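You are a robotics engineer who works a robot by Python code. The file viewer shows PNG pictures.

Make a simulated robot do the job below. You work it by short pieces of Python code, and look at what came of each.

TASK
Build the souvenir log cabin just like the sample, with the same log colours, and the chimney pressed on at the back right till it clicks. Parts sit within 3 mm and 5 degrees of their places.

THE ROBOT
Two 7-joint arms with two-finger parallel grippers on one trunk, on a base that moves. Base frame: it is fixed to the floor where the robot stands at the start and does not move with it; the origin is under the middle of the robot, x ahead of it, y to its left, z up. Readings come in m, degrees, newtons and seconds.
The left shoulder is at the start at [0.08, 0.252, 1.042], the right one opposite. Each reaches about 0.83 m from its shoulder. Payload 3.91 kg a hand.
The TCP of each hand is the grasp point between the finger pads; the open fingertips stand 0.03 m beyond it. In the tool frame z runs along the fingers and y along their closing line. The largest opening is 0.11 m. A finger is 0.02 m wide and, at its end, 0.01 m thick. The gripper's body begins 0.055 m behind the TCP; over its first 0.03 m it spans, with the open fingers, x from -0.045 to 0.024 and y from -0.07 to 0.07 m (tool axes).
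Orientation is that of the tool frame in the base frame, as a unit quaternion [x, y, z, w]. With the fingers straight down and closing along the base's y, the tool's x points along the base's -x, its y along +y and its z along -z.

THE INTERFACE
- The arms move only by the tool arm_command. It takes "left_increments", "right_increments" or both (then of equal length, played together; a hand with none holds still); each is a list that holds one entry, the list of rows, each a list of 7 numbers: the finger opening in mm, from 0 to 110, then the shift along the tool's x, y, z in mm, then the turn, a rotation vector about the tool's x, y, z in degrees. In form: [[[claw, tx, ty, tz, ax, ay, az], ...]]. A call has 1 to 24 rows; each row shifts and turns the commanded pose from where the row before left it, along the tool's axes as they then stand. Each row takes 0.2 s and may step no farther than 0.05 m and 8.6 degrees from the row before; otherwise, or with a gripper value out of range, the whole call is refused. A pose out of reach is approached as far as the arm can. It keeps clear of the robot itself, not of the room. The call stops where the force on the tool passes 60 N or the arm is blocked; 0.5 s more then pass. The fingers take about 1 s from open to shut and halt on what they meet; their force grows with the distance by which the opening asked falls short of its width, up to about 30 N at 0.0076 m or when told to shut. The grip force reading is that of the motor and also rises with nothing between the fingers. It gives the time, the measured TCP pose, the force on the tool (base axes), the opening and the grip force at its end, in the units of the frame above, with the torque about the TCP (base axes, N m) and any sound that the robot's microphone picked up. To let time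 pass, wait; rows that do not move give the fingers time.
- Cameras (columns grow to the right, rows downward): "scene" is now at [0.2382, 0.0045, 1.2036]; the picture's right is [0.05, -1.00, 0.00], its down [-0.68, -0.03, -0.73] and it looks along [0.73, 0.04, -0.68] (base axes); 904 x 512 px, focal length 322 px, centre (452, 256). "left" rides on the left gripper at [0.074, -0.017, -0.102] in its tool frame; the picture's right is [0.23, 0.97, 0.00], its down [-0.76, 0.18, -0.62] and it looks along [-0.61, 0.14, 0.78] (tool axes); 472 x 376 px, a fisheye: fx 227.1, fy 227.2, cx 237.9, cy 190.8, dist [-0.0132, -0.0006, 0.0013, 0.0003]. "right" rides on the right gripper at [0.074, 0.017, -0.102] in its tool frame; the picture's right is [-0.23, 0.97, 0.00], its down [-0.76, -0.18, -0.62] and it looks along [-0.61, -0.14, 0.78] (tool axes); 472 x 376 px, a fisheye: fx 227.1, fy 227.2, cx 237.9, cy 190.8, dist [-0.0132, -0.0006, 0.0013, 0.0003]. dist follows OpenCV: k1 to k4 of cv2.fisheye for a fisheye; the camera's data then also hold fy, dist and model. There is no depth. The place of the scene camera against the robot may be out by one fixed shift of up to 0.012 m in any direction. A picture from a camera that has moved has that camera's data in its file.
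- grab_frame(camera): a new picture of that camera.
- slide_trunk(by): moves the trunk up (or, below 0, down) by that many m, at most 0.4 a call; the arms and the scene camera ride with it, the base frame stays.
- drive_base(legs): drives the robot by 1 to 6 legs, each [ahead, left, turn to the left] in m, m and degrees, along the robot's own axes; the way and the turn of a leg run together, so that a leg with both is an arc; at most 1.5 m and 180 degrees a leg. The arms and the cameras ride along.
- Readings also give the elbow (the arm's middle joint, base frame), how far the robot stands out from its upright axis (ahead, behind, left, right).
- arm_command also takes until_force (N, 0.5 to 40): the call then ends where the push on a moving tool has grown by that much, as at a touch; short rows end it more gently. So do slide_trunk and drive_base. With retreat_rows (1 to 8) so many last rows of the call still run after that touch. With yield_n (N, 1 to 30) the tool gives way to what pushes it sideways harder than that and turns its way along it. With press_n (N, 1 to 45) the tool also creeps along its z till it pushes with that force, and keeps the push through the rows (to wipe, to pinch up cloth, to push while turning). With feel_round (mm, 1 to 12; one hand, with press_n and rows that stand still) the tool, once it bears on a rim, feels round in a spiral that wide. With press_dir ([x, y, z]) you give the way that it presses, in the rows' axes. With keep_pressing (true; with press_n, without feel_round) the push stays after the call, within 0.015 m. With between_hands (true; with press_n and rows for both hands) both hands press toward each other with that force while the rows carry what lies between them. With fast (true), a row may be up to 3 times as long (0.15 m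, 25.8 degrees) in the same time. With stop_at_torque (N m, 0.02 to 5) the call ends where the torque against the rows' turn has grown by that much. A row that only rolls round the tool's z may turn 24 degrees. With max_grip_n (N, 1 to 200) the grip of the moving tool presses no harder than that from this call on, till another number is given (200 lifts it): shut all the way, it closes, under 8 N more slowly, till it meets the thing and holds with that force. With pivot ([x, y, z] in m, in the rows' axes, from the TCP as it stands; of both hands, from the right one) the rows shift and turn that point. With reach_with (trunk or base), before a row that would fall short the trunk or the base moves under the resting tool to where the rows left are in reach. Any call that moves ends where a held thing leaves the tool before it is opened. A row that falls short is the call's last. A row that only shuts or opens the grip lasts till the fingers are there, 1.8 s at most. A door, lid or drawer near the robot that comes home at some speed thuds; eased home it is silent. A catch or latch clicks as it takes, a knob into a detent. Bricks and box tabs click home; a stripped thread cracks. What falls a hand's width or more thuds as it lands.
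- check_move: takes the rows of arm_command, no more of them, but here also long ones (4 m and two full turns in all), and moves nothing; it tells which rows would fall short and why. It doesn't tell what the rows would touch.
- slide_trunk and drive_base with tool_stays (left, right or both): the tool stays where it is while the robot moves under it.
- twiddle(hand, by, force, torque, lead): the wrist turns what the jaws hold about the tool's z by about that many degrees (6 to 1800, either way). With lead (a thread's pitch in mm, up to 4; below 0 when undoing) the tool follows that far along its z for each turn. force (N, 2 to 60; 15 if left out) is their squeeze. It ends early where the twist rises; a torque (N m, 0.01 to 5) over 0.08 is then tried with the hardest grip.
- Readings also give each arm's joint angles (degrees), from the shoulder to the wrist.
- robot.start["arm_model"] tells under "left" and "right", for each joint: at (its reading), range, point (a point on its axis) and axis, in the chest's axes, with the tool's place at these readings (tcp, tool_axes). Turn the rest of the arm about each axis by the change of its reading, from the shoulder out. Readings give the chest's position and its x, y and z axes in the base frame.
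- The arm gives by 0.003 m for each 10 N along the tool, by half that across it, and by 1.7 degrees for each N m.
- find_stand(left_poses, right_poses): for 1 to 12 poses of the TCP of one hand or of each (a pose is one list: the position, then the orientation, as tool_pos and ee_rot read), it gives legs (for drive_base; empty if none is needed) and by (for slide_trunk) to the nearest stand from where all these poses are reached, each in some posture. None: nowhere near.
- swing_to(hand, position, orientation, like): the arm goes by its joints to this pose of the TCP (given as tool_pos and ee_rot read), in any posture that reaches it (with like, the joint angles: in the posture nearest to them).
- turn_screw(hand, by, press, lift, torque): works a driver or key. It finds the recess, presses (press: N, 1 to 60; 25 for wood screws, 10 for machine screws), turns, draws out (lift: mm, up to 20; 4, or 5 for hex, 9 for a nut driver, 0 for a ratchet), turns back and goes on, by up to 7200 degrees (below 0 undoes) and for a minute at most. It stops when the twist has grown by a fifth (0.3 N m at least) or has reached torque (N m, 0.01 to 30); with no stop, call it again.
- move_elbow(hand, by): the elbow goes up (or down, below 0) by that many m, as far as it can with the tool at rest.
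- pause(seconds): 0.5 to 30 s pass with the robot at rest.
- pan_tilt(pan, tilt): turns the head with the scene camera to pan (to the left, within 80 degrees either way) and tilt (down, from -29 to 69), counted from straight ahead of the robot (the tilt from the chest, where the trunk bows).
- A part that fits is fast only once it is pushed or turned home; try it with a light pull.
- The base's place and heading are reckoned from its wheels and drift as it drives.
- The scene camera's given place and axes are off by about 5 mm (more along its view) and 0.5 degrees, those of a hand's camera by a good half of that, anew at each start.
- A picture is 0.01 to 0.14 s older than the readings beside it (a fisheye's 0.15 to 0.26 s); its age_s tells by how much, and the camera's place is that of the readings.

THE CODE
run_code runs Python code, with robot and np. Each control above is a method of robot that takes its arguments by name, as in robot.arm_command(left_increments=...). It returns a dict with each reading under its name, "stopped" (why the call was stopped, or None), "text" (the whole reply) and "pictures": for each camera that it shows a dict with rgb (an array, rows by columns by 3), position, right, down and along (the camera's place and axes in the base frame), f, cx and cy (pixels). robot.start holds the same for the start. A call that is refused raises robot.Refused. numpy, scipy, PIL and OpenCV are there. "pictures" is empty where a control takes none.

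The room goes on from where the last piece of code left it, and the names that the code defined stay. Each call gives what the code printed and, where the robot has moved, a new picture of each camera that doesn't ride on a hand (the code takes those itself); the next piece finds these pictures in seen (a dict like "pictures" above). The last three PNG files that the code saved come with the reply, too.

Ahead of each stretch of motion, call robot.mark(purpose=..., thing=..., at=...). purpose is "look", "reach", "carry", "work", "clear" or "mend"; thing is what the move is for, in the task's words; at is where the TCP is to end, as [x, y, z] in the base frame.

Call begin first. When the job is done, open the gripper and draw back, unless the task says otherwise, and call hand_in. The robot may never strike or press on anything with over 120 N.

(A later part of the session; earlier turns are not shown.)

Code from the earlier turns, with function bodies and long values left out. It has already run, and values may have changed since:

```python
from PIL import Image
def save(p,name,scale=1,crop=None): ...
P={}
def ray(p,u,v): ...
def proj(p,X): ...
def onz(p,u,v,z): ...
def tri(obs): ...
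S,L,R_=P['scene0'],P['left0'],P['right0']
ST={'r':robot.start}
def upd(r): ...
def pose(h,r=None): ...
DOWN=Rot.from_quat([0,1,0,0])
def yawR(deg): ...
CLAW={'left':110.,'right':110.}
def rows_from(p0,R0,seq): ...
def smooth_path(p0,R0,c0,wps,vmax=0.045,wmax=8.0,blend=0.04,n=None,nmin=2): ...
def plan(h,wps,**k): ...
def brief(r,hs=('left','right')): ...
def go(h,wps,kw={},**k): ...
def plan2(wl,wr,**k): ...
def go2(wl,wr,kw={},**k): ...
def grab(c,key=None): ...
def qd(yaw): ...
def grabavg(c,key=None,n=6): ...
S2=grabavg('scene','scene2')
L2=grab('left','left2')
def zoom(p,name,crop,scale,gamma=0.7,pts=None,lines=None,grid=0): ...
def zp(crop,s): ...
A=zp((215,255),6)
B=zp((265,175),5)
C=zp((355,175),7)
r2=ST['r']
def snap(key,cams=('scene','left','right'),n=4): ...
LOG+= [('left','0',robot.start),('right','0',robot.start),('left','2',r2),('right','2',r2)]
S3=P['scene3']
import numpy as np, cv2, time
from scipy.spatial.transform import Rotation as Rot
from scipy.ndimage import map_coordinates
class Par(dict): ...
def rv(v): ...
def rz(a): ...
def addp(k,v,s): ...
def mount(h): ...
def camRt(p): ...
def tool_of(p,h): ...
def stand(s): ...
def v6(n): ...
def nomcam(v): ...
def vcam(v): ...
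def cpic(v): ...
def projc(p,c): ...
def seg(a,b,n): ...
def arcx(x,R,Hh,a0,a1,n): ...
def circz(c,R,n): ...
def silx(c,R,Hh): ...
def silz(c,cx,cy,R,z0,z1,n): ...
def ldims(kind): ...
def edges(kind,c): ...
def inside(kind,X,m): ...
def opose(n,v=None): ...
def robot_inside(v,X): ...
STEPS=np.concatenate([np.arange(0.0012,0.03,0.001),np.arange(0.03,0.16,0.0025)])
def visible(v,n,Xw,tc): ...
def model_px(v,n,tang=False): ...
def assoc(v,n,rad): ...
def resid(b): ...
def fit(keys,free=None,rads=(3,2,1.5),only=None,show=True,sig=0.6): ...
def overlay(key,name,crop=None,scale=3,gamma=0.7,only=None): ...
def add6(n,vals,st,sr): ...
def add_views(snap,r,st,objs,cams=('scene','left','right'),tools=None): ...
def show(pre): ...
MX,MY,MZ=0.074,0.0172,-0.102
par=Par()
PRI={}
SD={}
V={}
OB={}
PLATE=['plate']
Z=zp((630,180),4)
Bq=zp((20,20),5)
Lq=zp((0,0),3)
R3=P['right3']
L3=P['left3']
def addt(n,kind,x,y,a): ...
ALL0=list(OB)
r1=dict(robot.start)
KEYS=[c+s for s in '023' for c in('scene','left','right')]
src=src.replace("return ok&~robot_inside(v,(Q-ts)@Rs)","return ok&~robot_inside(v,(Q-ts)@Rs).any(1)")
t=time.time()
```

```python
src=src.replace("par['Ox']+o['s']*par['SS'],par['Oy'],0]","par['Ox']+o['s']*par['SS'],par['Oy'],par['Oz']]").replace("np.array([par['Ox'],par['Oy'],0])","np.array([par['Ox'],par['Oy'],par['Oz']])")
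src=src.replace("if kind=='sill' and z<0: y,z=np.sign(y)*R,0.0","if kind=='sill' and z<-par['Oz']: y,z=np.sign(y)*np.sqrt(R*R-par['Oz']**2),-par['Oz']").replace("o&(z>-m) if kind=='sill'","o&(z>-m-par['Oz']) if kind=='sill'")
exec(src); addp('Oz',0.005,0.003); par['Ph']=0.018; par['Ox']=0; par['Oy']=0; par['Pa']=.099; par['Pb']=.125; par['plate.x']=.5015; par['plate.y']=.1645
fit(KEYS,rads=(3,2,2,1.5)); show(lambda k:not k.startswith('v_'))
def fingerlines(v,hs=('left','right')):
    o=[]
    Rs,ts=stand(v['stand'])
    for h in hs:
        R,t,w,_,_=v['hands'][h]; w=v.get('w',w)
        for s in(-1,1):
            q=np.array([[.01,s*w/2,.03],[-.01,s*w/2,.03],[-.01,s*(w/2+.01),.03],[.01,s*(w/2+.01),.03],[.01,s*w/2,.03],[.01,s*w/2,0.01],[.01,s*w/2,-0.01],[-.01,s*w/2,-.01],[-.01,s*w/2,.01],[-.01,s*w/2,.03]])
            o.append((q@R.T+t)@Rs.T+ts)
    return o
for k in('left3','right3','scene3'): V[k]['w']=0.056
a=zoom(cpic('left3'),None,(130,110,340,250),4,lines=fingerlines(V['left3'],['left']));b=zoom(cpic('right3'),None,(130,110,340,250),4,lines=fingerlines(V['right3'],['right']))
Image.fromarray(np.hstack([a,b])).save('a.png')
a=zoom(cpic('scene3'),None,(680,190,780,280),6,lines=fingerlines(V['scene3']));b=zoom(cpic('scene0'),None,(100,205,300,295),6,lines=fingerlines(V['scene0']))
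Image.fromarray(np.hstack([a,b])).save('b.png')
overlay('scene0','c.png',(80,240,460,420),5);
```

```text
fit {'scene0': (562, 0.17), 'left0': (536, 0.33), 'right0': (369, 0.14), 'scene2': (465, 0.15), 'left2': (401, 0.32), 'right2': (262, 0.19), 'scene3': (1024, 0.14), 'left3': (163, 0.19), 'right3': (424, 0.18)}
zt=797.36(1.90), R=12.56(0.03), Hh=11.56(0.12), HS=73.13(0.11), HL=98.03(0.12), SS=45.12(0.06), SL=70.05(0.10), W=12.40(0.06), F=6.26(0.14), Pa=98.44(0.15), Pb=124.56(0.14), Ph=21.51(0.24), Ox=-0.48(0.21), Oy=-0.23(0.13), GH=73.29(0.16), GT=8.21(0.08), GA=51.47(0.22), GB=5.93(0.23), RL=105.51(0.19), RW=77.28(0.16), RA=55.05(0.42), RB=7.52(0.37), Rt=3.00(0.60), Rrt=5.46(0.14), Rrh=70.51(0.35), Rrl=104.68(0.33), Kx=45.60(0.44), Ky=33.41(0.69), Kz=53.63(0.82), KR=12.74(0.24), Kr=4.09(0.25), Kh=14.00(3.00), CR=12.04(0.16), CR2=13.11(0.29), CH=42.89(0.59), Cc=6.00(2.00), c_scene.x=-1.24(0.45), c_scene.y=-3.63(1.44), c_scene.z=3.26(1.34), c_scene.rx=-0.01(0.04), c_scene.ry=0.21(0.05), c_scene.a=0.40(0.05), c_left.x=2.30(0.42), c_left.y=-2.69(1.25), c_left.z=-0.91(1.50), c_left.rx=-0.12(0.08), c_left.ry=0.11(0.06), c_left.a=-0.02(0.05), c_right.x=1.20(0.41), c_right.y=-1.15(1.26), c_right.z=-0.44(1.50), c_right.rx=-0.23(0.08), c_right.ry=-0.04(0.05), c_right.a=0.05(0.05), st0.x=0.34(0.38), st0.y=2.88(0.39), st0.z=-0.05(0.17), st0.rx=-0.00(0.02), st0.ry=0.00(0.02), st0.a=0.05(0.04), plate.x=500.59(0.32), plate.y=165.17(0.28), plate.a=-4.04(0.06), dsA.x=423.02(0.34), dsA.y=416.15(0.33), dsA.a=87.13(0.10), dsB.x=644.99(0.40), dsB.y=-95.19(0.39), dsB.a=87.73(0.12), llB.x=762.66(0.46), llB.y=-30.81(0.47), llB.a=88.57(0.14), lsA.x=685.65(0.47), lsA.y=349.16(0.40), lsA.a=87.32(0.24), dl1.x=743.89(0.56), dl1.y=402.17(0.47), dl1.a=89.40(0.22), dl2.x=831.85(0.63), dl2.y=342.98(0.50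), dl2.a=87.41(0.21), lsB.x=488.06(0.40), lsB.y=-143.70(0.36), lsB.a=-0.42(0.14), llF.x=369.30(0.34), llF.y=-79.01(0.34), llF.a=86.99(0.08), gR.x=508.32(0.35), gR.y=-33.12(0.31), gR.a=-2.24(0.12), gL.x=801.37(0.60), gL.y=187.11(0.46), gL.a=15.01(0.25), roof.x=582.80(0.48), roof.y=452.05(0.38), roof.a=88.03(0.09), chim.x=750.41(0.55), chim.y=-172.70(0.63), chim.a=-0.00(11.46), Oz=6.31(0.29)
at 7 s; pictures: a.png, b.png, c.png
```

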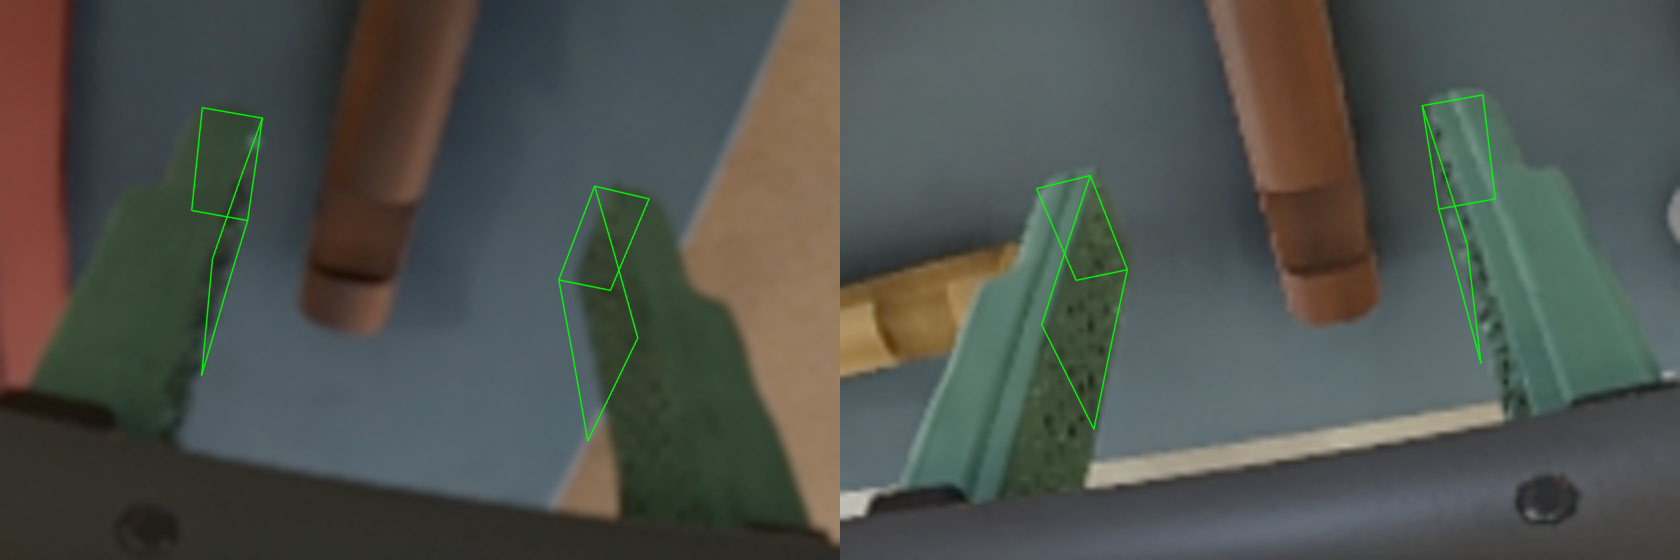

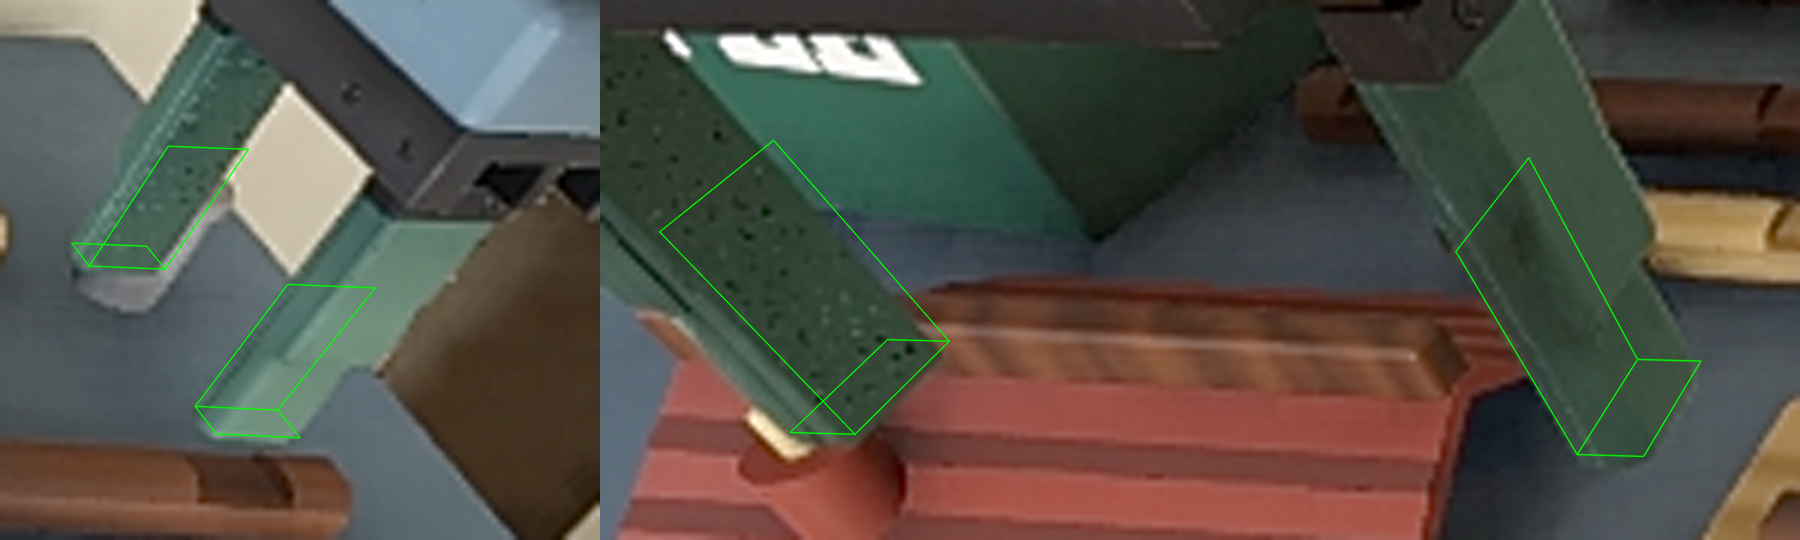

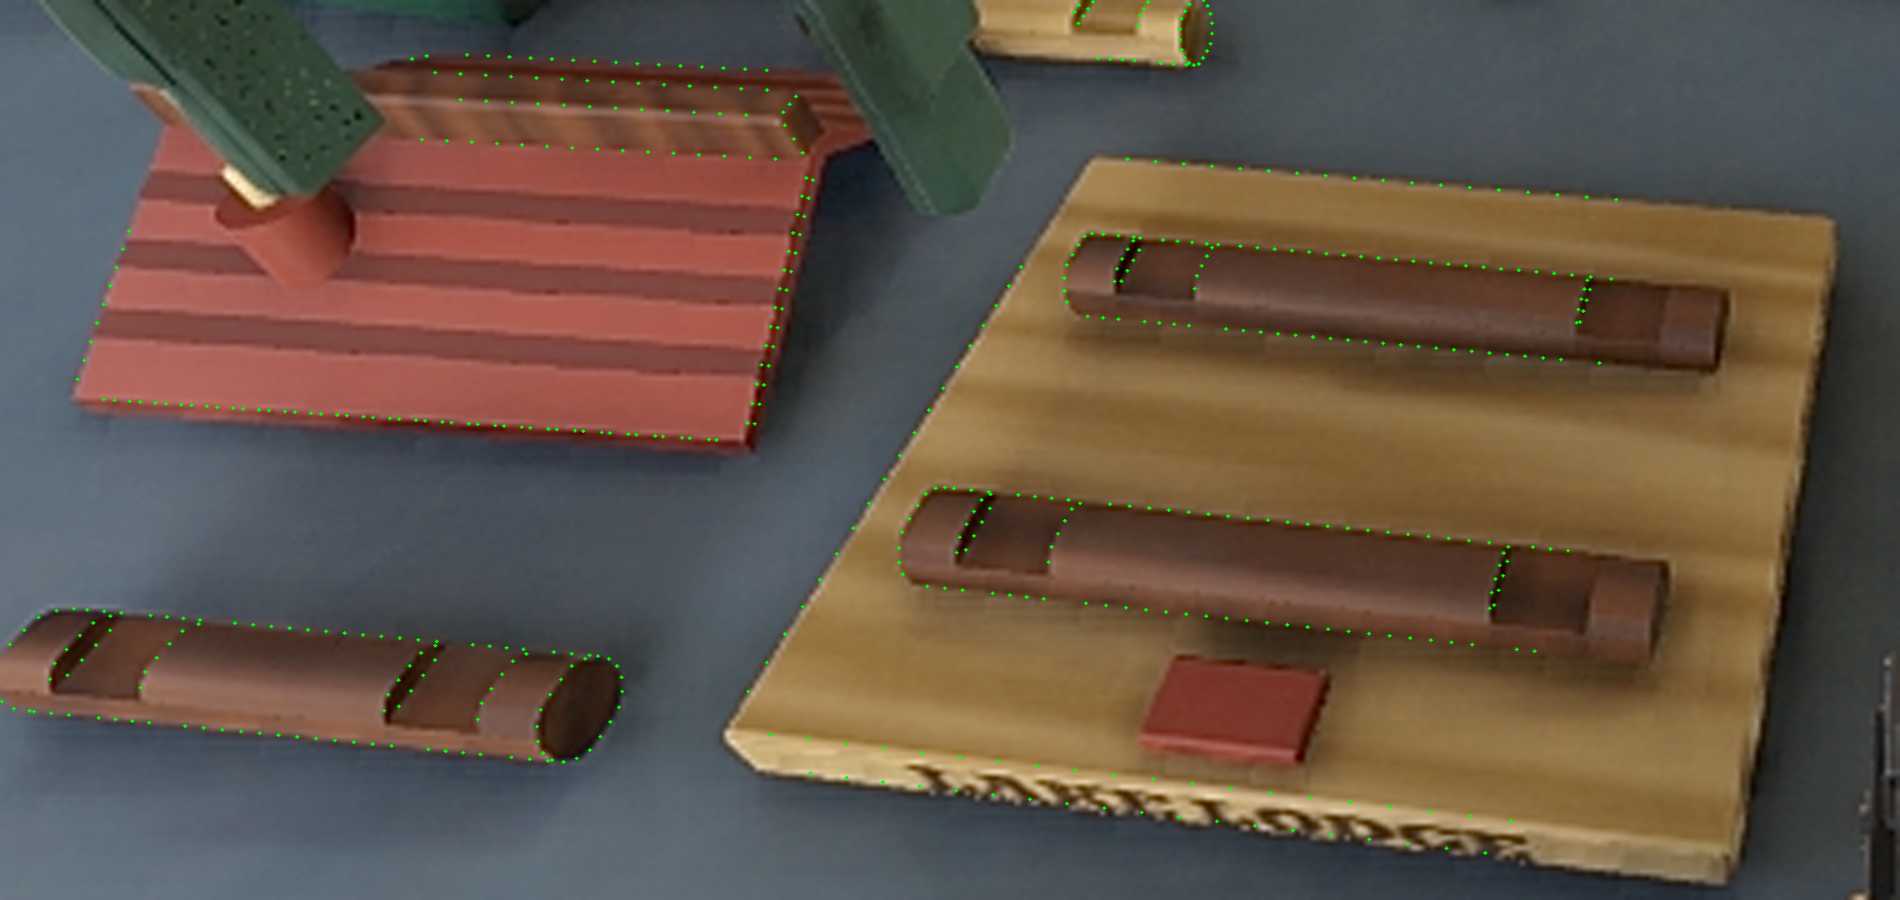

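```python
STAND=[None]
def tpose(h):
    R,t=tool_of(grab(h),h); return t,Rot.from_matrix(R)
def plan(h,wps,**k):
    p,R=tpose(h); Rs,ts=stand(STAND[0]); Q=Rot.from_matrix(Rs).inv()
    wps=[(Q.apply(np.array(w[0],float)-ts),Q*w[1],w[2]) for w in wps]
    return rows_from(p,R,smooth_path(p,R,CLAW[h],wps,**k))
def wpose(h):
    p,R=tpose(h); Rs,ts=stand(STAND[0]); return Rs@p+ts,Rot.from_matrix(Rs)*R
def where(*hs):
    for h in hs or('left','right'):
        p,R=wpose(h); print('  tcp',h,(p*1000).round(1),(R*DOWN.inv()).as_euler('ZYX',degrees=True).round(2))
def send(L=None,R=None,**kw):
    a={}
    if L is not None and R is not None:
        while len(L)<len(R): L=L+[[L[-1][0]]+[0.]*6]
        while len(R)<len(L): R=R+[[R[-1][0]]+[0.]*6]
    if L is not None: a['left_increments']=[L]
    if R is not None: a['right_increments']=[R]
    r=upd(robot.arm_command(**a,**kw))
    hs=[h for h,x in(('left',L),('right',R)) if x is not None]
    if L is not None: CLAW['left']=L[-1][0]
    if R is not None: CLAW['right']=R[-1][0]
    brief(r,hs); where(*hs); return r
for h in('left','right'): print(h,[ (tool_of(P[h+s],h)[1]*1000).round(1) for s in '0123'])
ZG=0.832
def txy(n): return [par[n+'.x'],par[n+'.y']]
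def tyaw(n): return np.degrees(par[n+'.a'])
robot.mark(purpose='reach',thing='dark short logs',at=txy('dsA')+[ZG])
a,b=plan2([(txy('dsA')+[0.865],yawR(tyaw('dsA')),50),(txy('dsA')+[ZG],yawR(tyaw('dsA')),42)],[(txy('dsB')+[0.865],yawR(tyaw('dsB')-180),50),(txy('dsB')+[ZG],yawR(tyaw('dsB')-180),42)],vmax=0.02)
r=send(a+[[0.]*7],b+[[0.]*7])
snap('4')
zoom(P['left4'],'left.png',(0,0,472,376),3,grid=20);zoom(P['right4'],'right.png',(0,0,472,376),3,grid=20);
```

```text
left [array([ 439.6,  237.9, 1023.3]), array([ 435. ,  245.4, 1023.4]), array([ 435.6,  526.7, 1023.6]), array([419.4, 419.2, 898.9])]
right [array([ 292.1,  -62.1, 1023.8]), array([ 292.3,  -67.7, 1023.2]), array([ 293.9,  213.5, 1024.1]), array([642.3, -99.1, 898.5])]
t 9.3 stopped None
  left [0.4217 0.4144 0.8331] ypr [86.9 -0.  -0.2] F [-0.6, -0.2, 0.1] M [-0.02, 0.04, -0.03] w 0.0228 gf 29.5 q [-38.3, 145.9, 65.8, 122.3, -84.3, 70.6, -9.2] elb [0.3612, 0.6993, 1.1203]
  right [ 0.6468 -0.0949  0.8311] ypr [-92.3   0.2  -0. ] F [-0.1, 0.4, -0.2] M [0.02, -0.01, -0.02] w 0.0231 gf 30.2 q [119.6, 42.4, -86.6, 62.0, -92.9, 89.5, -67.9] elb [0.3465, -0.1688, 1.0291]
  | left joints allow a turn about the tool's z of: [160.0, -180.0]
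  | right joints allow a turn about the tool's z of: [240.0, -100.0]
  | stops so far: 1
  tcp left [421.3 415.  832.6] [86.79  0.09 -0.22]
  tcp right [646.  -95.7 830.7] [-92.35  -0.13   0.04]
at 9 s; pictures: scene, left.png, right.png
```

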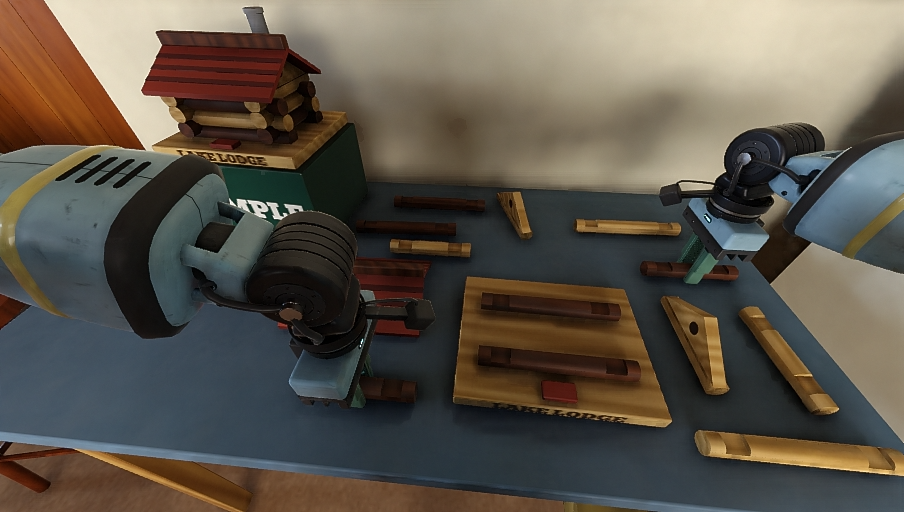

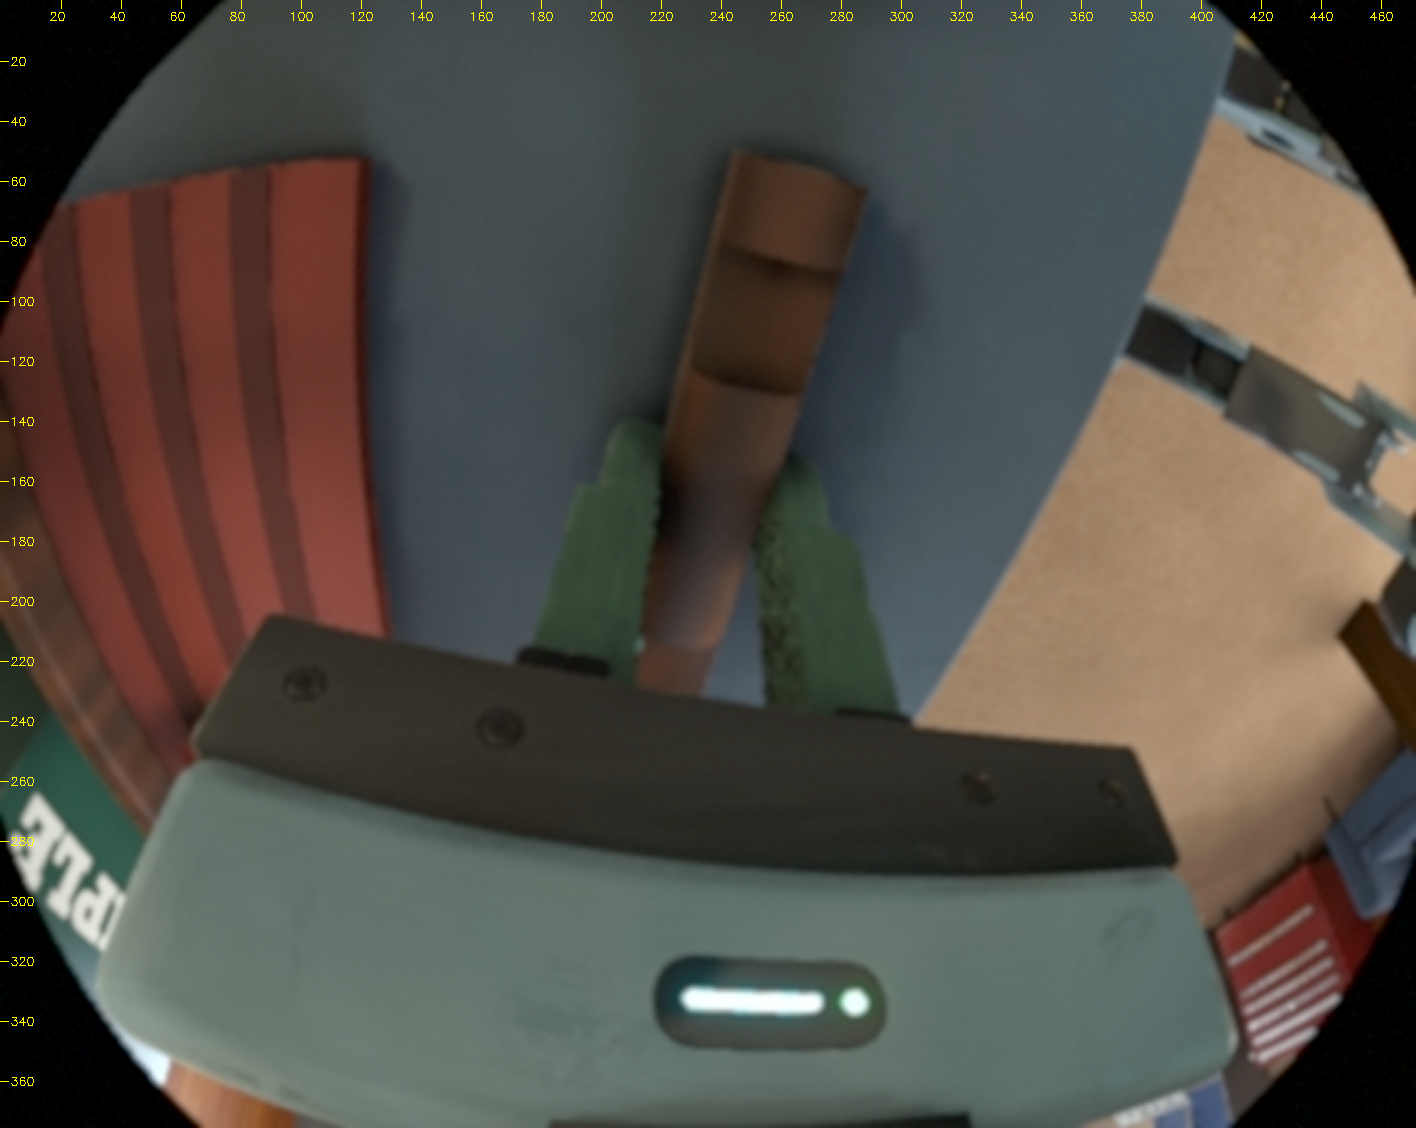

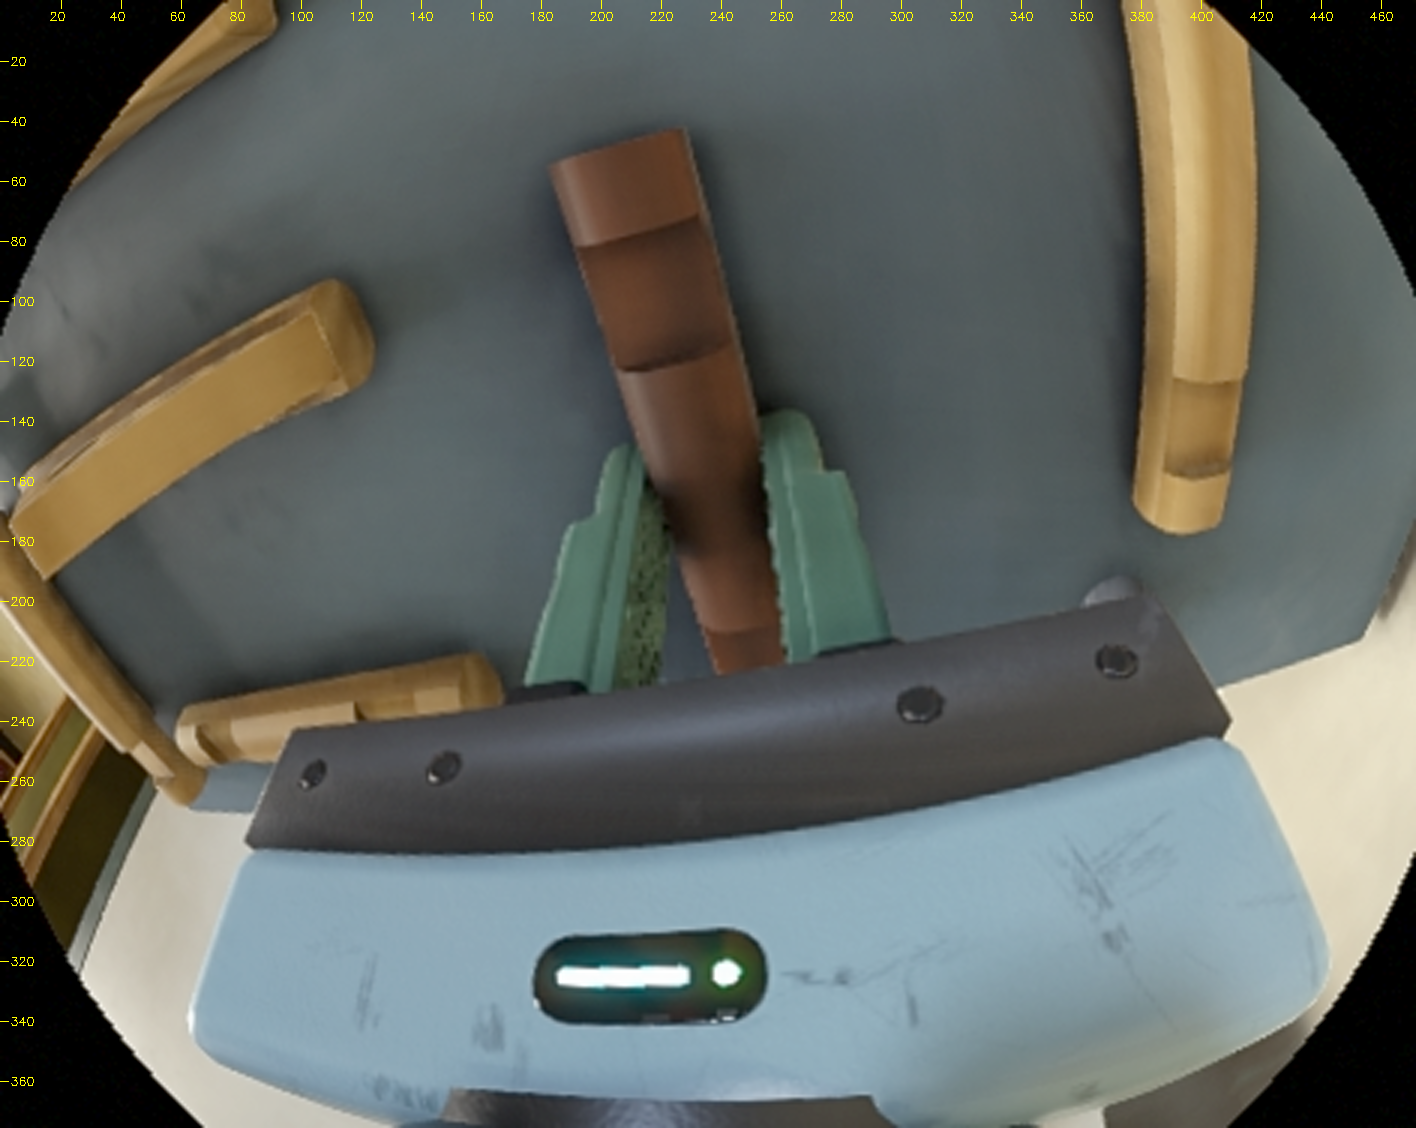

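```python
CUR=list(ALL0)
def to_hand(n,h,flip=None):
    p,R=wpose(h); Ro,to=opose(n); Rt=R.as_matrix(); dt=Rt.T@(to-p); Rl=np.diag([1.,-1,-1])@Rt.T@Ro
    a=np.arctan2(Rl[1,0],Rl[0,0]); a=np.round(a/np.pi)*np.pi
    m=n+'H'; OB[m]=dict(kind=OB[n]['kind'],on=h); add6(m,[dt[0],0,dt[2],0,0,a],[0.003,0.0005,0.002],[3,1.5,0.5])
    CUR.remove(n); CUR.append(m); print(m,dt*1000)
to_hand('dsA','left'); to_hand('dsB','right')
add_views('4',ST['r'],None,CUR)
KEYS+=['scene4','left4','right4']
def loosen(st=0.0008,sr=0.1):
    for k in par:
        if k.startswith('v_'): PRI[k]=(0.,st if k.split('.')[-1] in 'xyz' else np.radians(sr))
loosen(); par['Ph']=0.020; par['Oz']=0.0075; par['Rt']=0.005; addp('Rt',0.005,0.0005)
fit(KEYS,rads=(4,3,2,1.5)); show(lambda k:'.' not in k or k.startswith(('c_','dsAH','dsBH','plate')))
for k in KEYS: show('v_'+k)
for c,key,rr in LOG:
    R,t=tool_of(P[c+key],c); p,Q=pose(c,rr); print(c,key,(R.T@(p-t)*1000).round(1),(Rot.from_matrix(R).inv()*Q).as_rotvec(degrees=True).round(2))
zoom(P['scene4'],'a.png',(130,0,370,180),5,gamma=0.6)
Image.fromarray(np.hstack([overlay('left4',None,(150,30,330,240),5),overlay('right4',None,(150,30,330,240),5)])).save('b.png')
```

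```text
dsAH [-1.3153 -1.525  23.7067]
dsBH [ 0.4751 -1.0864 21.7359]
fit {'scene0': (595, 0.17), 'left0': (533, 0.33), 'right0': (365, 0.16), 'scene2': (476, 0.15), 'left2': (401, 0.31), 'right2': (259, 0.18), 'scene3': (1036, 0.15), 'left3': (162, 0.2), 'right3': (432, 0.18), 'scene4': (1049, 0.14), 'left4': (54, 0.12), 'right4': (223, 0.2)}
zt=797.72(1.21), R=12.57(0.03), Hh=11.36(0.09), HS=73.19(0.12), HL=98.07(0.15), SS=45.12(0.08), SL=70.07(0.11), W=12.41(0.04), F=6.23(0.11), Pa=99.20(0.18), Pb=124.95(0.19), Ph=20.41(0.22), Ox=-0.50(0.19), Oy=-0.19(0.11), GH=73.25(0.15), GT=8.14(0.06), GA=51.49(0.18), GB=5.75(0.18), RL=105.61(0.21), RW=77.33(0.17), RA=54.53(0.38), RB=6.84(0.33), Rt=5.07(0.33), Rrt=5.51(0.13), Rrh=69.96(0.33), Rrl=104.85(0.36), Kx=45.61(0.44), Ky=33.44(0.68), Kz=53.10(0.81), KR=12.75(0.24), Kr=4.10(0.25), Kh=14.00(3.00), CR=12.06(0.16), CR2=13.11(0.29), CH=42.86(0.59), Cc=6.00(2.00), c_scene.x=-0.65(0.70), c_scene.y=-4.01(1.05), c_scene.z=3.15(1.03), c_scene.rx=-0.05(0.06), c_scene.ry=0.20(0.08), c_scene.a=0.37(0.08), c_left.x=1.46(0.45), c_left.y=-3.18(0.92), c_left.z=-1.36(1.00), c_left.rx=-0.14(0.10), c_left.ry=0.14(0.09), c_left.a=-0.05(0.09), c_right.x=0.55(0.45), c_right.y=-0.05(0.92), c_right.z=-0.57(0.99), c_right.rx=-0.16(0.08), c_right.ry=-0.06(0.08), c_right.a=0.04(0.08), plate.x=500.63(0.46), plate.y=164.61(0.46), plate.a=-4.00(0.09), Oz=7.26(0.26), dsAH.x=-1.06(0.65), dsAH.y=0.29(0.40), dsAH.z=23.31(1.23), dsAH.rx=0.08(2.79), dsAH.ry=-0.41(0.51), dsAH.a=-180.17(0.24), dsBH.x=0.38(0.60), dsBH.y=0.19(0.39), dsBH.z=22.63(1.20), dsBH.rx=0.43(2.31), dsBH.ry=0.15(0.27), dsBH.a=0.21(0.19)
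v_scene0.x=0.16(0.63), v_scene0.y=0.42(0.65), v_scene0.z=-0.02(0.56), v_scene0.rx=-0.00(0.06), v_scene0.ry=0.02(0.06), v_scene0.a=0.05(0.07)
v_left0.x=-0.28(0.66), v_left0.y=0.05(0.64), v_left0.z=-0.19(0.51), v_left0.rx=-0.02(0.07), v_left0.ry=0.01(0.08), v_left0.a=-0.06(0.08)
v_right0.x=0.14(0.68), v_right0.y=-0.39(0.65), v_right0.z=-0.48(0.56), v_right0.rx=0.03(0.07), v_right0.ry=0.02(0.08), v_right0.a=-0.00(0.07)
v_scene2.x=-0.01(0.48), v_scene2.y=-0.22(0.57), v_scene2.z=0.36(0.58), v_scene2.rx=0.01(0.07), v_scene2.ry=0.02(0.06), v_scene2.a=-0.01(0.06)
v_left2.x=0.41(0.63), v_left2.y=0.52(0.64), v_left2.z=-0.31(0.57), v_left2.rx=0.03(0.08), v_left2.ry=-0.03(0.08), v_left2.a=0.07(0.07)
v_right2.x=-0.51(0.66), v_right2.y=0.56(0.62), v_right2.z=-0.19(0.55), v_right2.rx=-0.05(0.07), v_right2.ry=0.07(0.09), v_right2.a=0.05(0.06)
v_scene3.x=-0.11(0.46), v_scene3.y=-0.09(0.50), v_scene3.z=-0.21(0.49), v_scene3.rx=-0.00(0.06), v_scene3.ry=-0.02(0.06), v_scene3.a=-0.03(0.06)
v_left3.x=-0.76(0.55), v_left3.y=-0.12(0.57), v_left3.z=0.39(0.49), v_left3.rx=0.00(0.09), v_left3.ry=0.04(0.08), v_left3.a=-0.01(0.08)
v_right3.x=0.72(0.56), v_right3.y=0.19(0.57), v_right3.z=-0.50(0.46), v_right3.rx=-0.12(0.08), v_right3.ry=-0.07(0.06), v_right3.a=0.06(0.06)
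v_scene4.x=0.03(0.47), v_scene4.y=-0.10(0.50), v_scene4.z=-0.12(0.49), v_scene4.rx=-0.00(0.06), v_scene4.ry=-0.01(0.06), v_scene4.a=-0.03(0.06)
v_left4.x=0.53(0.54), v_left4.y=-0.29(0.57), v_left4.z=0.12(0.58), v_left4.rx=-0.01(0.10), v_left4.ry=-0.02(0.10), v_left4.a=0.02(0.09)
v_right4.x=-0.36(0.56), v_right4.y=-0.54(0.57), v_right4.z=1.06(0.47), v_right4.rx=0.01(0.08), v_right4.ry=0.04(0.06), v_right4.a=-0.08(0.06)
left 0 [ 1.1 -0.8  0.5] [-0.13 -0.01 -0.04]
right 0 [-1.4 -1.4  0.3] [0.18 0.04 0.08]
left 2 [-0.1  0.8 -0.6] [-0.08  0.01  0.1 ]
right 2 [0.1 0.5 0.2] [0.16 0.06 0.06]
left 3 [-0.4  0.7 -0.2] [ 0.06 -0.02 -0.02]
right 3 [0.6 1.1 0.8] [ 0.01 -0.07  0.11]
left 4 [ 0.5 -0.4 -0.5] [-0.05 -0.09 -0.13]
right 4 [ 0.8  0.7 -0.4] [ 0.04  0.29 -0.08]
at 9 s; pictures: a.png, b.png
```

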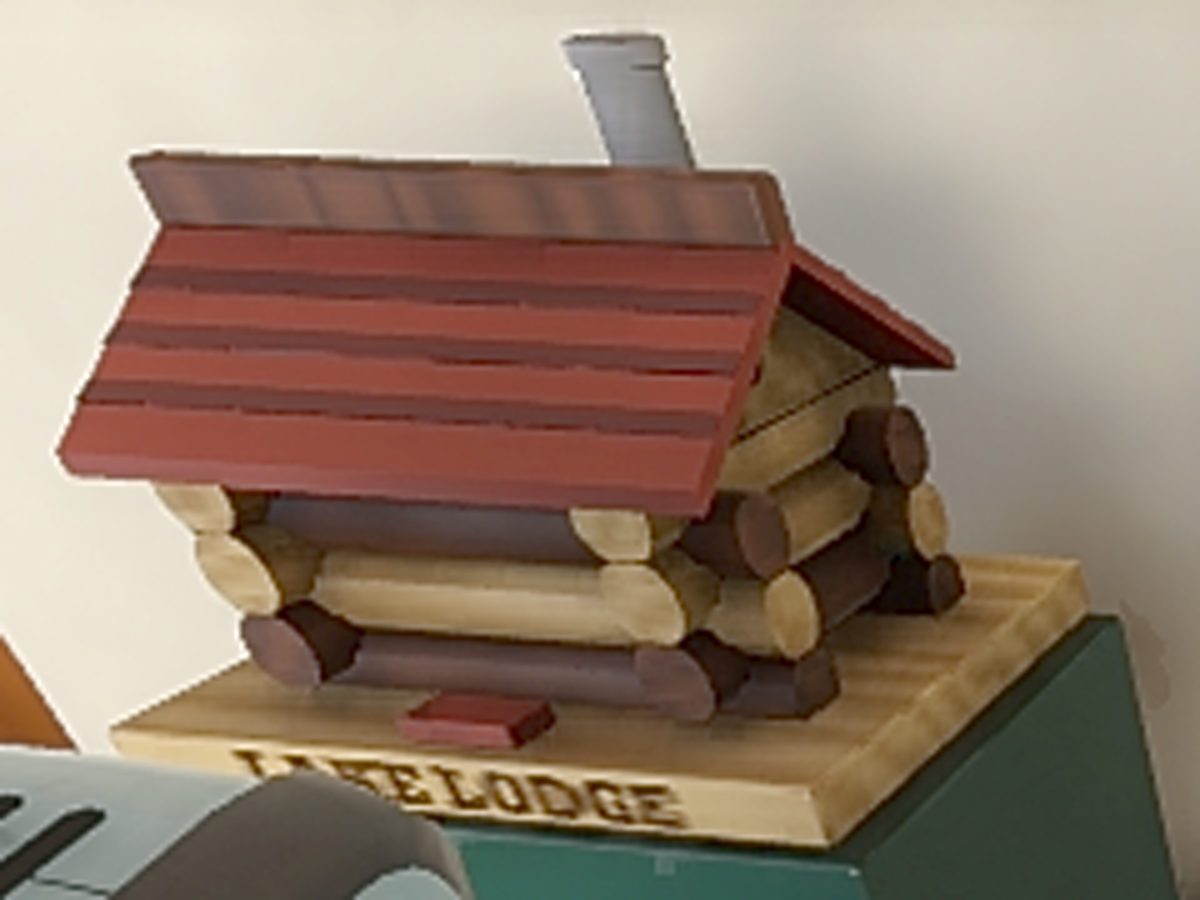

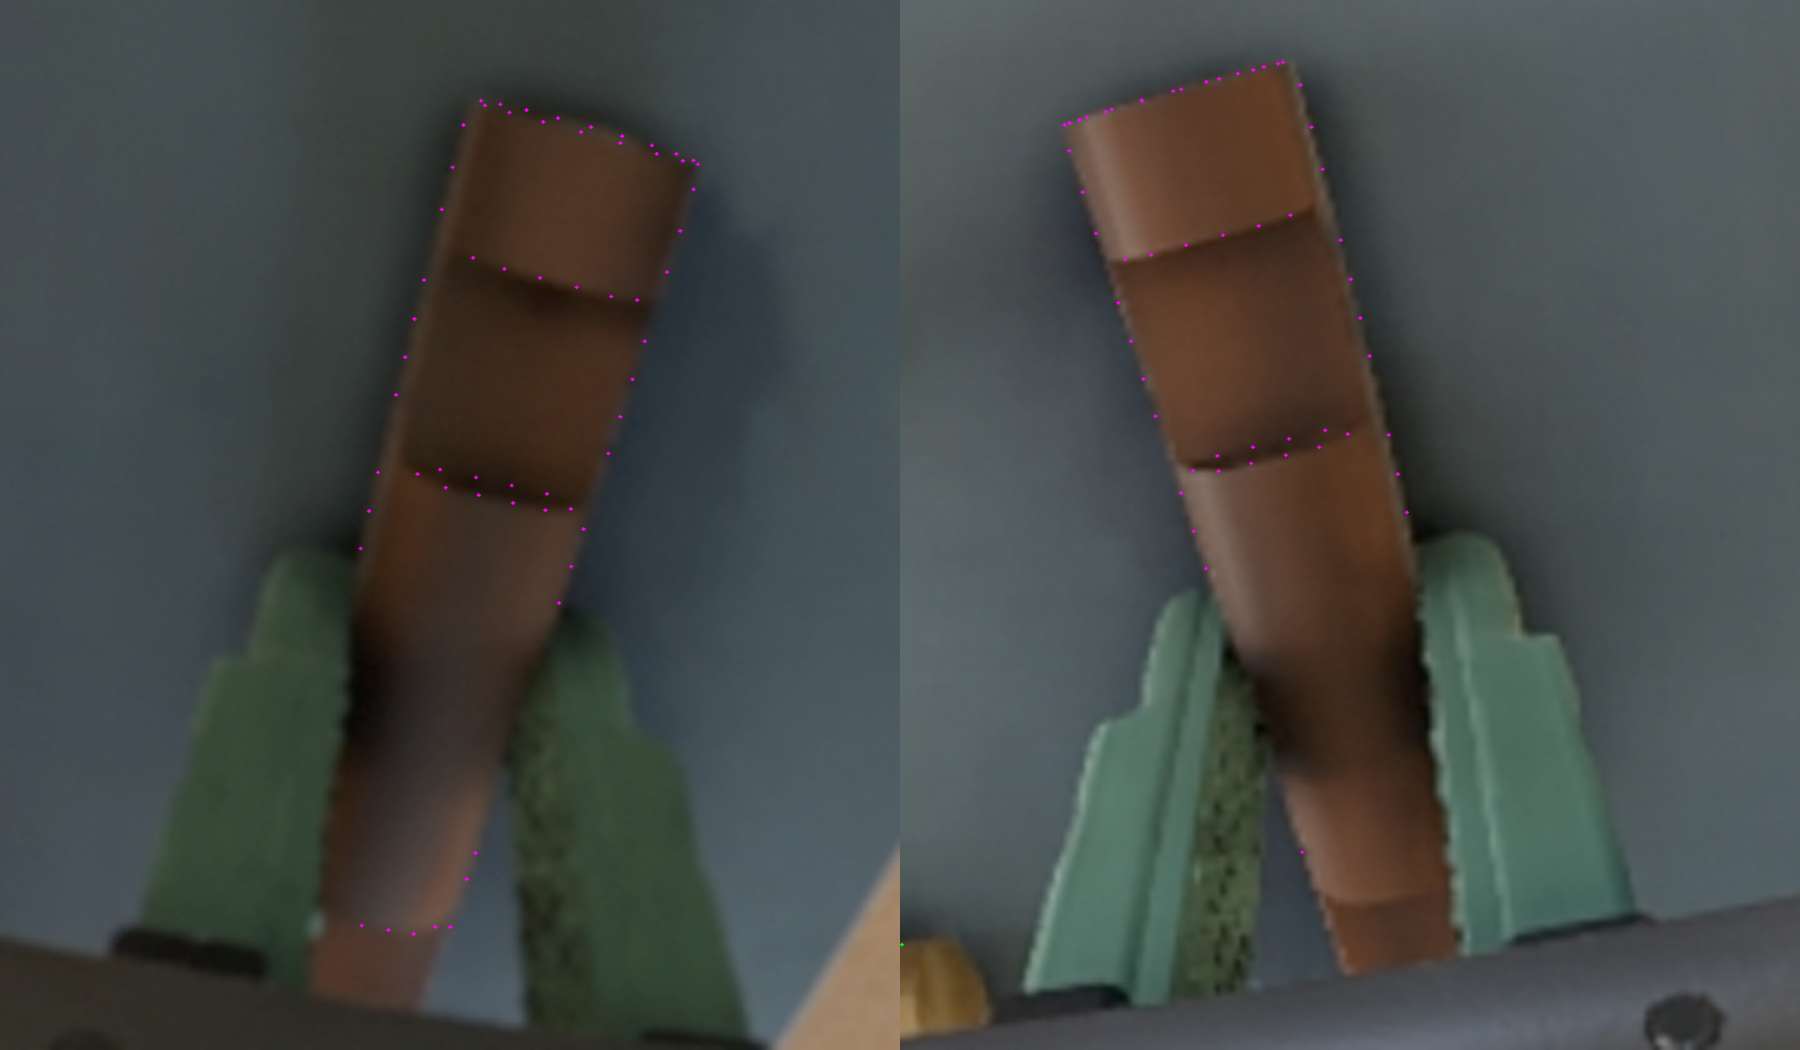

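```python
PITCH=0.0122
def est(h,s):
    Rc,tc=nomcam(V[h+s]); Rm,tm=mount(h); R=Rc@Rm.T
    return tc-R@tm,Rot.from_matrix(R)
NOW={h:est(h,'4') for h in('left','right')}
PEND={}
def plan(h,wps,**k):
    p,R=NOW[h]; PEND[h]=(np.array(wps[-1][0],float),wps[-1][1])
    return rows_from(p,R,smooth_path(p,R,CLAW[h],wps,**k))
_send=send
def advance(h,rows):
    p,R=NOW[h]
    for w in rows: p=p+R.apply(np.array(w[1:4])/1000); R=R*Rot.from_rotvec(w[4:7],degrees=True)
    return p,R
def send(L=None,R=None,**kw):
    r=_send(L,R,**kw)
    for h,x in(('left',L),('right',R)):
        if x is None: continue
        p,Q=advance(h,x); pm,Qm=wpose(h); Rs,ts=stand(STAND[0]); pm=(pm+Rs@pose(h)[0]+ts)/2
        print('  off aim',h,((pm-p)*1000).round(1),(Qm*Q.inv()).as_rotvec(degrees=True).round(2))
        NOW[h]=(pm,Qm) if r['stopped'] else (p,Q)
    return r
def cab(x,y,z):
    R,t=opose(PLATE[0]); return t+R@(np.array([x+par['Ox'],y+par['Oy'],z+par['Oz']]))
def cyaw(): return np.degrees(par[PLATE[0]+'.a'])
def target(m,xyz,yaw,level=False):
    """TCP pose that puts held part m at cabin place xyz, the hand at about this yaw from the cabin's"""
    dt,dr=v6(m); da=np.degrees(dr[2]-np.round(dr[2]/np.pi)*np.pi)
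    Q=yawR(cyaw()+yaw-da); return cab(*xyz)-Q.apply(dt),Q
def up(p,d): return np.array(p,float)+[0,0,d]
def atz(p,z): return np.array([p[0],p[1],z])
def mark(purpose,thing,p):
    Rs,ts=stand(STAND[0]); robot.mark(purpose=purpose,thing=thing,at=[round(float(x),4) for x in Rs.T@(np.array(p)-ts)])
def chk(L=None,R=None):
    a={}
    if L is not None: a['left_increments']=[L]
    if R is not None: a['right_increments']=[R]
    t=robot.check_move(**a)['text']; print('check',len(L or R),t); return t.startswith('every row')
def look(s,rads=(4,3,2,1.5),extra=()):
    snap(s); add_views(s,ST['r'],STAND[0],CUR); ks=[c+s for c in('scene','left','right')]
    held=tuple(n+'.' for n in CUR if OB[n]['on'] in('left','right'))
    fit(ks,rads=rads,free=lambda k:k.startswith(tuple('v_'+x+'.' for x in ks)+held+tuple(extra)))
    KEYS.extend(ks)
    for h in('left','right'):
        p,Q=est(h,s); print('  seen',h,(p*1000).round(1),(Q*DOWN.inv()).as_euler('ZYX',degrees=True).round(2),'vs aim',((p-NOW[h][0])*1000).round(1)); NOW[h]=(p,Q)
    if held+tuple(extra): show(held+tuple(extra))
def in_cabin(n,s):
    R,t=opose(n,V['scene'+s]); Rp,_=opose(PLATE[0]); print('  ',n,'in cabin',(Rp.T@(t-cab(0,0,0))*1000).round(2),Rot.from_matrix(Rp.T@R).as_euler('ZYX',degrees=True).round(2))
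p,Q=target('dsAH',(0,0.070,PITCH),180); p0,Q0=NOW['left']
a=plan('left',[(atz(p0,0.885),Q0,0),(atz(p,0.905),Q,0),(up(p,0.016),Q,0)],blend=0.03)
if chk(L=a):
    mark('carry','dark short log',p); r=send(L=a); look('5'); in_cabin('dsAH','5')
    overlay('left5','a.png',(100,0,400,250),4); overlay('scene5','b.png',(430,250,690,440),5);
```

```text
check 15 left hand would fall short: row 4, 5, 6, 7, 8, 9, 10, 11, 12, 13, 14 (row 4: joint 2 at its end (1 is at the shoulder); short by 0.012 m and 5.0 degrees; another posture of the arm reaches the last pose; with reach_with the robot looks for a place from which the rows are in reach)
at 9 s; pictures: scene
```

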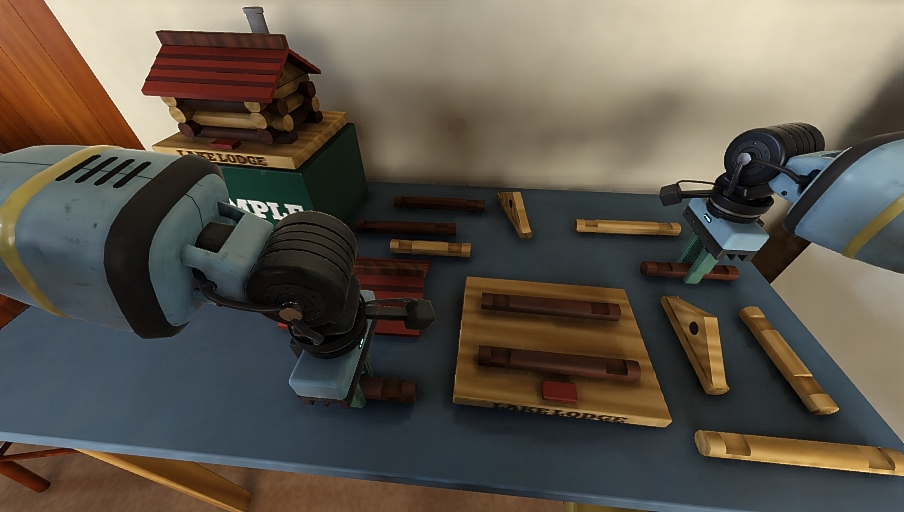

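```python
from scipy.optimize import least_squares
AM=robot.start['arm_model']
def chest(r=None):
    r=r or ST['r']; M=np.array(r['chest axes']).T; U,_,W=np.linalg.svd(M); return U@W,np.array(r['chest position'])
def fk(h,q,ch=None):
    m=AM[h]; R=np.eye(3); t=np.zeros(3); pts=[]
    for i in range(7):
        a=np.array(m['axis'][i]); a=a/np.linalg.norm(a); p=np.array(m['point'][i]); pts.append(R@p+t)
        Ri=rv(a*np.radians(q[i]-m['at'][i])); t=t+R@(p-Ri@p); R=R@Ri
    Rc,tc=ch or chest(); pts=np.array(pts)@Rc.T+tc
    return Rc@(R@np.array(m['tcp'])+t)+tc,Rc@R@np.array(m['tool_axes']).T,pts
qL=np.array(ST['r']['left_joint angles']); qR=np.array(ST['r']['right_joint angles'])
for h,q in(('left',qL),('right',qR)):
    p,R,pts=fk(h,q); print(h,p,(Rot.from_matrix(R)*DOWN.inv()).as_euler('ZYX',degrees=True),pts[3],pts[5])
def ik(h,p,Q,q0,ch=None,w=0.002):
    lo,hi=np.array(AM[h]['range']).T
    def f(q):
        t,R,_=fk(h,q,ch); return np.concatenate([(t-p)*100,(Rot.from_matrix(R)*Q.inv()).as_rotvec()*30,w*(q-q0)])
    s=least_squares(f,np.clip(q0,lo+1,hi-1),bounds=(lo,hi)); return s.x,np.linalg.norm(s.fun[:6])
p,Q=target('dsAH',(0,0.070,PITCH),180)
qa,e=ik('left',atz(p0,0.96),Q0,qL); print(qa.round(0),e)
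for q0 in([125,10,-60,100,-70,100,60],[110,10,-40,100,-70,100,60],[140,10,-90,100,-80,90,60]):
    qb,e=ik('left',atz(p,0.96),Q,np.array(q0,float)); print('goal',qb.round(0),round(e,3),fk('left',qb)[2][3])
    for s in np.linspace(0,1,7):
        t,R,pts=fk('left',qa+(qb-qa)*s); print('   ',t,R[:,2],pts[3])
```

```text
left [0.4222 0.4157 0.8324] [86.871  -0.0391 -0.2219] [0.3606 0.7015 1.1214] [0.4214 0.4156 1.0223]
right [ 0.6469 -0.0938  0.8312] [-92.4484  -0.0565  -0.074 ] [ 0.3478 -0.1687  1.0259] [ 0.6472 -0.0936  1.0212]
[-27. 144.  76. 119. -67.  82. -15.] 0.0002844023147748821
goal [129.   2. -78.  79. -87. 103.  74.] 0.0 [0.4126 0.5197 1.0782]
    [0.4219 0.4146 0.96  ] [ 0.004 -0.002 -1.   ] [0.3327 0.7095 1.1777]
    [0.4737 0.6285 1.0186] [ 0.1587  0.037  -0.9866] [0.2022 0.8128 1.1864]
    [0.4446 0.7676 0.9843] [ 0.2071 -0.1639 -0.9645] [0.1146 0.8662 1.0884]
    [0.464  0.7455 0.8884] [ 0.1702 -0.4857 -0.8574] [0.1382 0.8553 0.9575]
    [0.5301 0.581  0.8578] [-0.0316 -0.6593 -0.7512] [0.2558 0.781  0.8952]
    [0.5458 0.3769 0.9085] [-0.2141 -0.4804 -0.8505] [0.3773 0.6602 0.9492]
    [0.5061 0.2345 0.96  ] [ 0.  0. -1.] [0.4126 0.5197 1.0782]
goal [122.  -0. -68.  79. -96. 111.  74.] 0.0 [0.4138 0.5089 1.043 ]
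    [0.4219 0.4146 0.96  ] [ 0.004 -0.002 -1.   ] [0.3327 0.7095 1.1777]
    [0.4748 0.6316 1.0193] [ 0.1643  0.0573 -0.9847] [0.2038 0.8137 1.1833]
    [0.4418 0.7774 0.9839] [ 0.1969 -0.1142 -0.9737] [0.1153 0.8666 1.0846]
    [0.4547 0.764  0.8808] [ 0.1525 -0.4241 -0.8927] [0.1338 0.8542 0.9508]
    [0.5229 0.6052 0.8393] [-0.0345 -0.6078 -0.7933] [0.2469 0.7774 0.8795]
    [0.5494 0.3963 0.8917] [-0.207  -0.4511 -0.8681] [0.3702 0.6531 0.9217]
    [0.5061 0.2345 0.96  ] [-0. -0. -1.] [0.4138 0.5089 1.043 ]
goal [139.   3. -91.  79. -75.  93.  72.] 0.0 [0.4034 0.5247 1.1282]
    [0.4219 0.4146 0.96  ] [ 0.004 -0.002 -1.   ] [0.3327 0.7095 1.1777]
    [0.472  0.6258 1.0177] [ 0.1522  0.0056 -0.9883] [0.1987 0.8126 1.1895]
    [0.4477 0.7551 0.9834] [ 0.2224 -0.2399 -0.945 ] [0.1127 0.8661 1.09  ]
    [0.4762 0.7176 0.8972] [ 0.1883 -0.578  -0.794 ] [0.1453 0.8551 0.9622]
    [0.5373 0.542  0.8824] [-0.0436 -0.7319 -0.68  ] [0.2703 0.781  0.9143]
    [0.5364 0.3453 0.9291] [-0.2368 -0.517  -0.8226] [0.3861 0.6619 0.9882]
    [0.5061 0.2345 0.96  ] [ 0.  0. -1.] [0.4034 0.5247 1.1282]
at 9 s; pictures: none, as the robot has not moved
```

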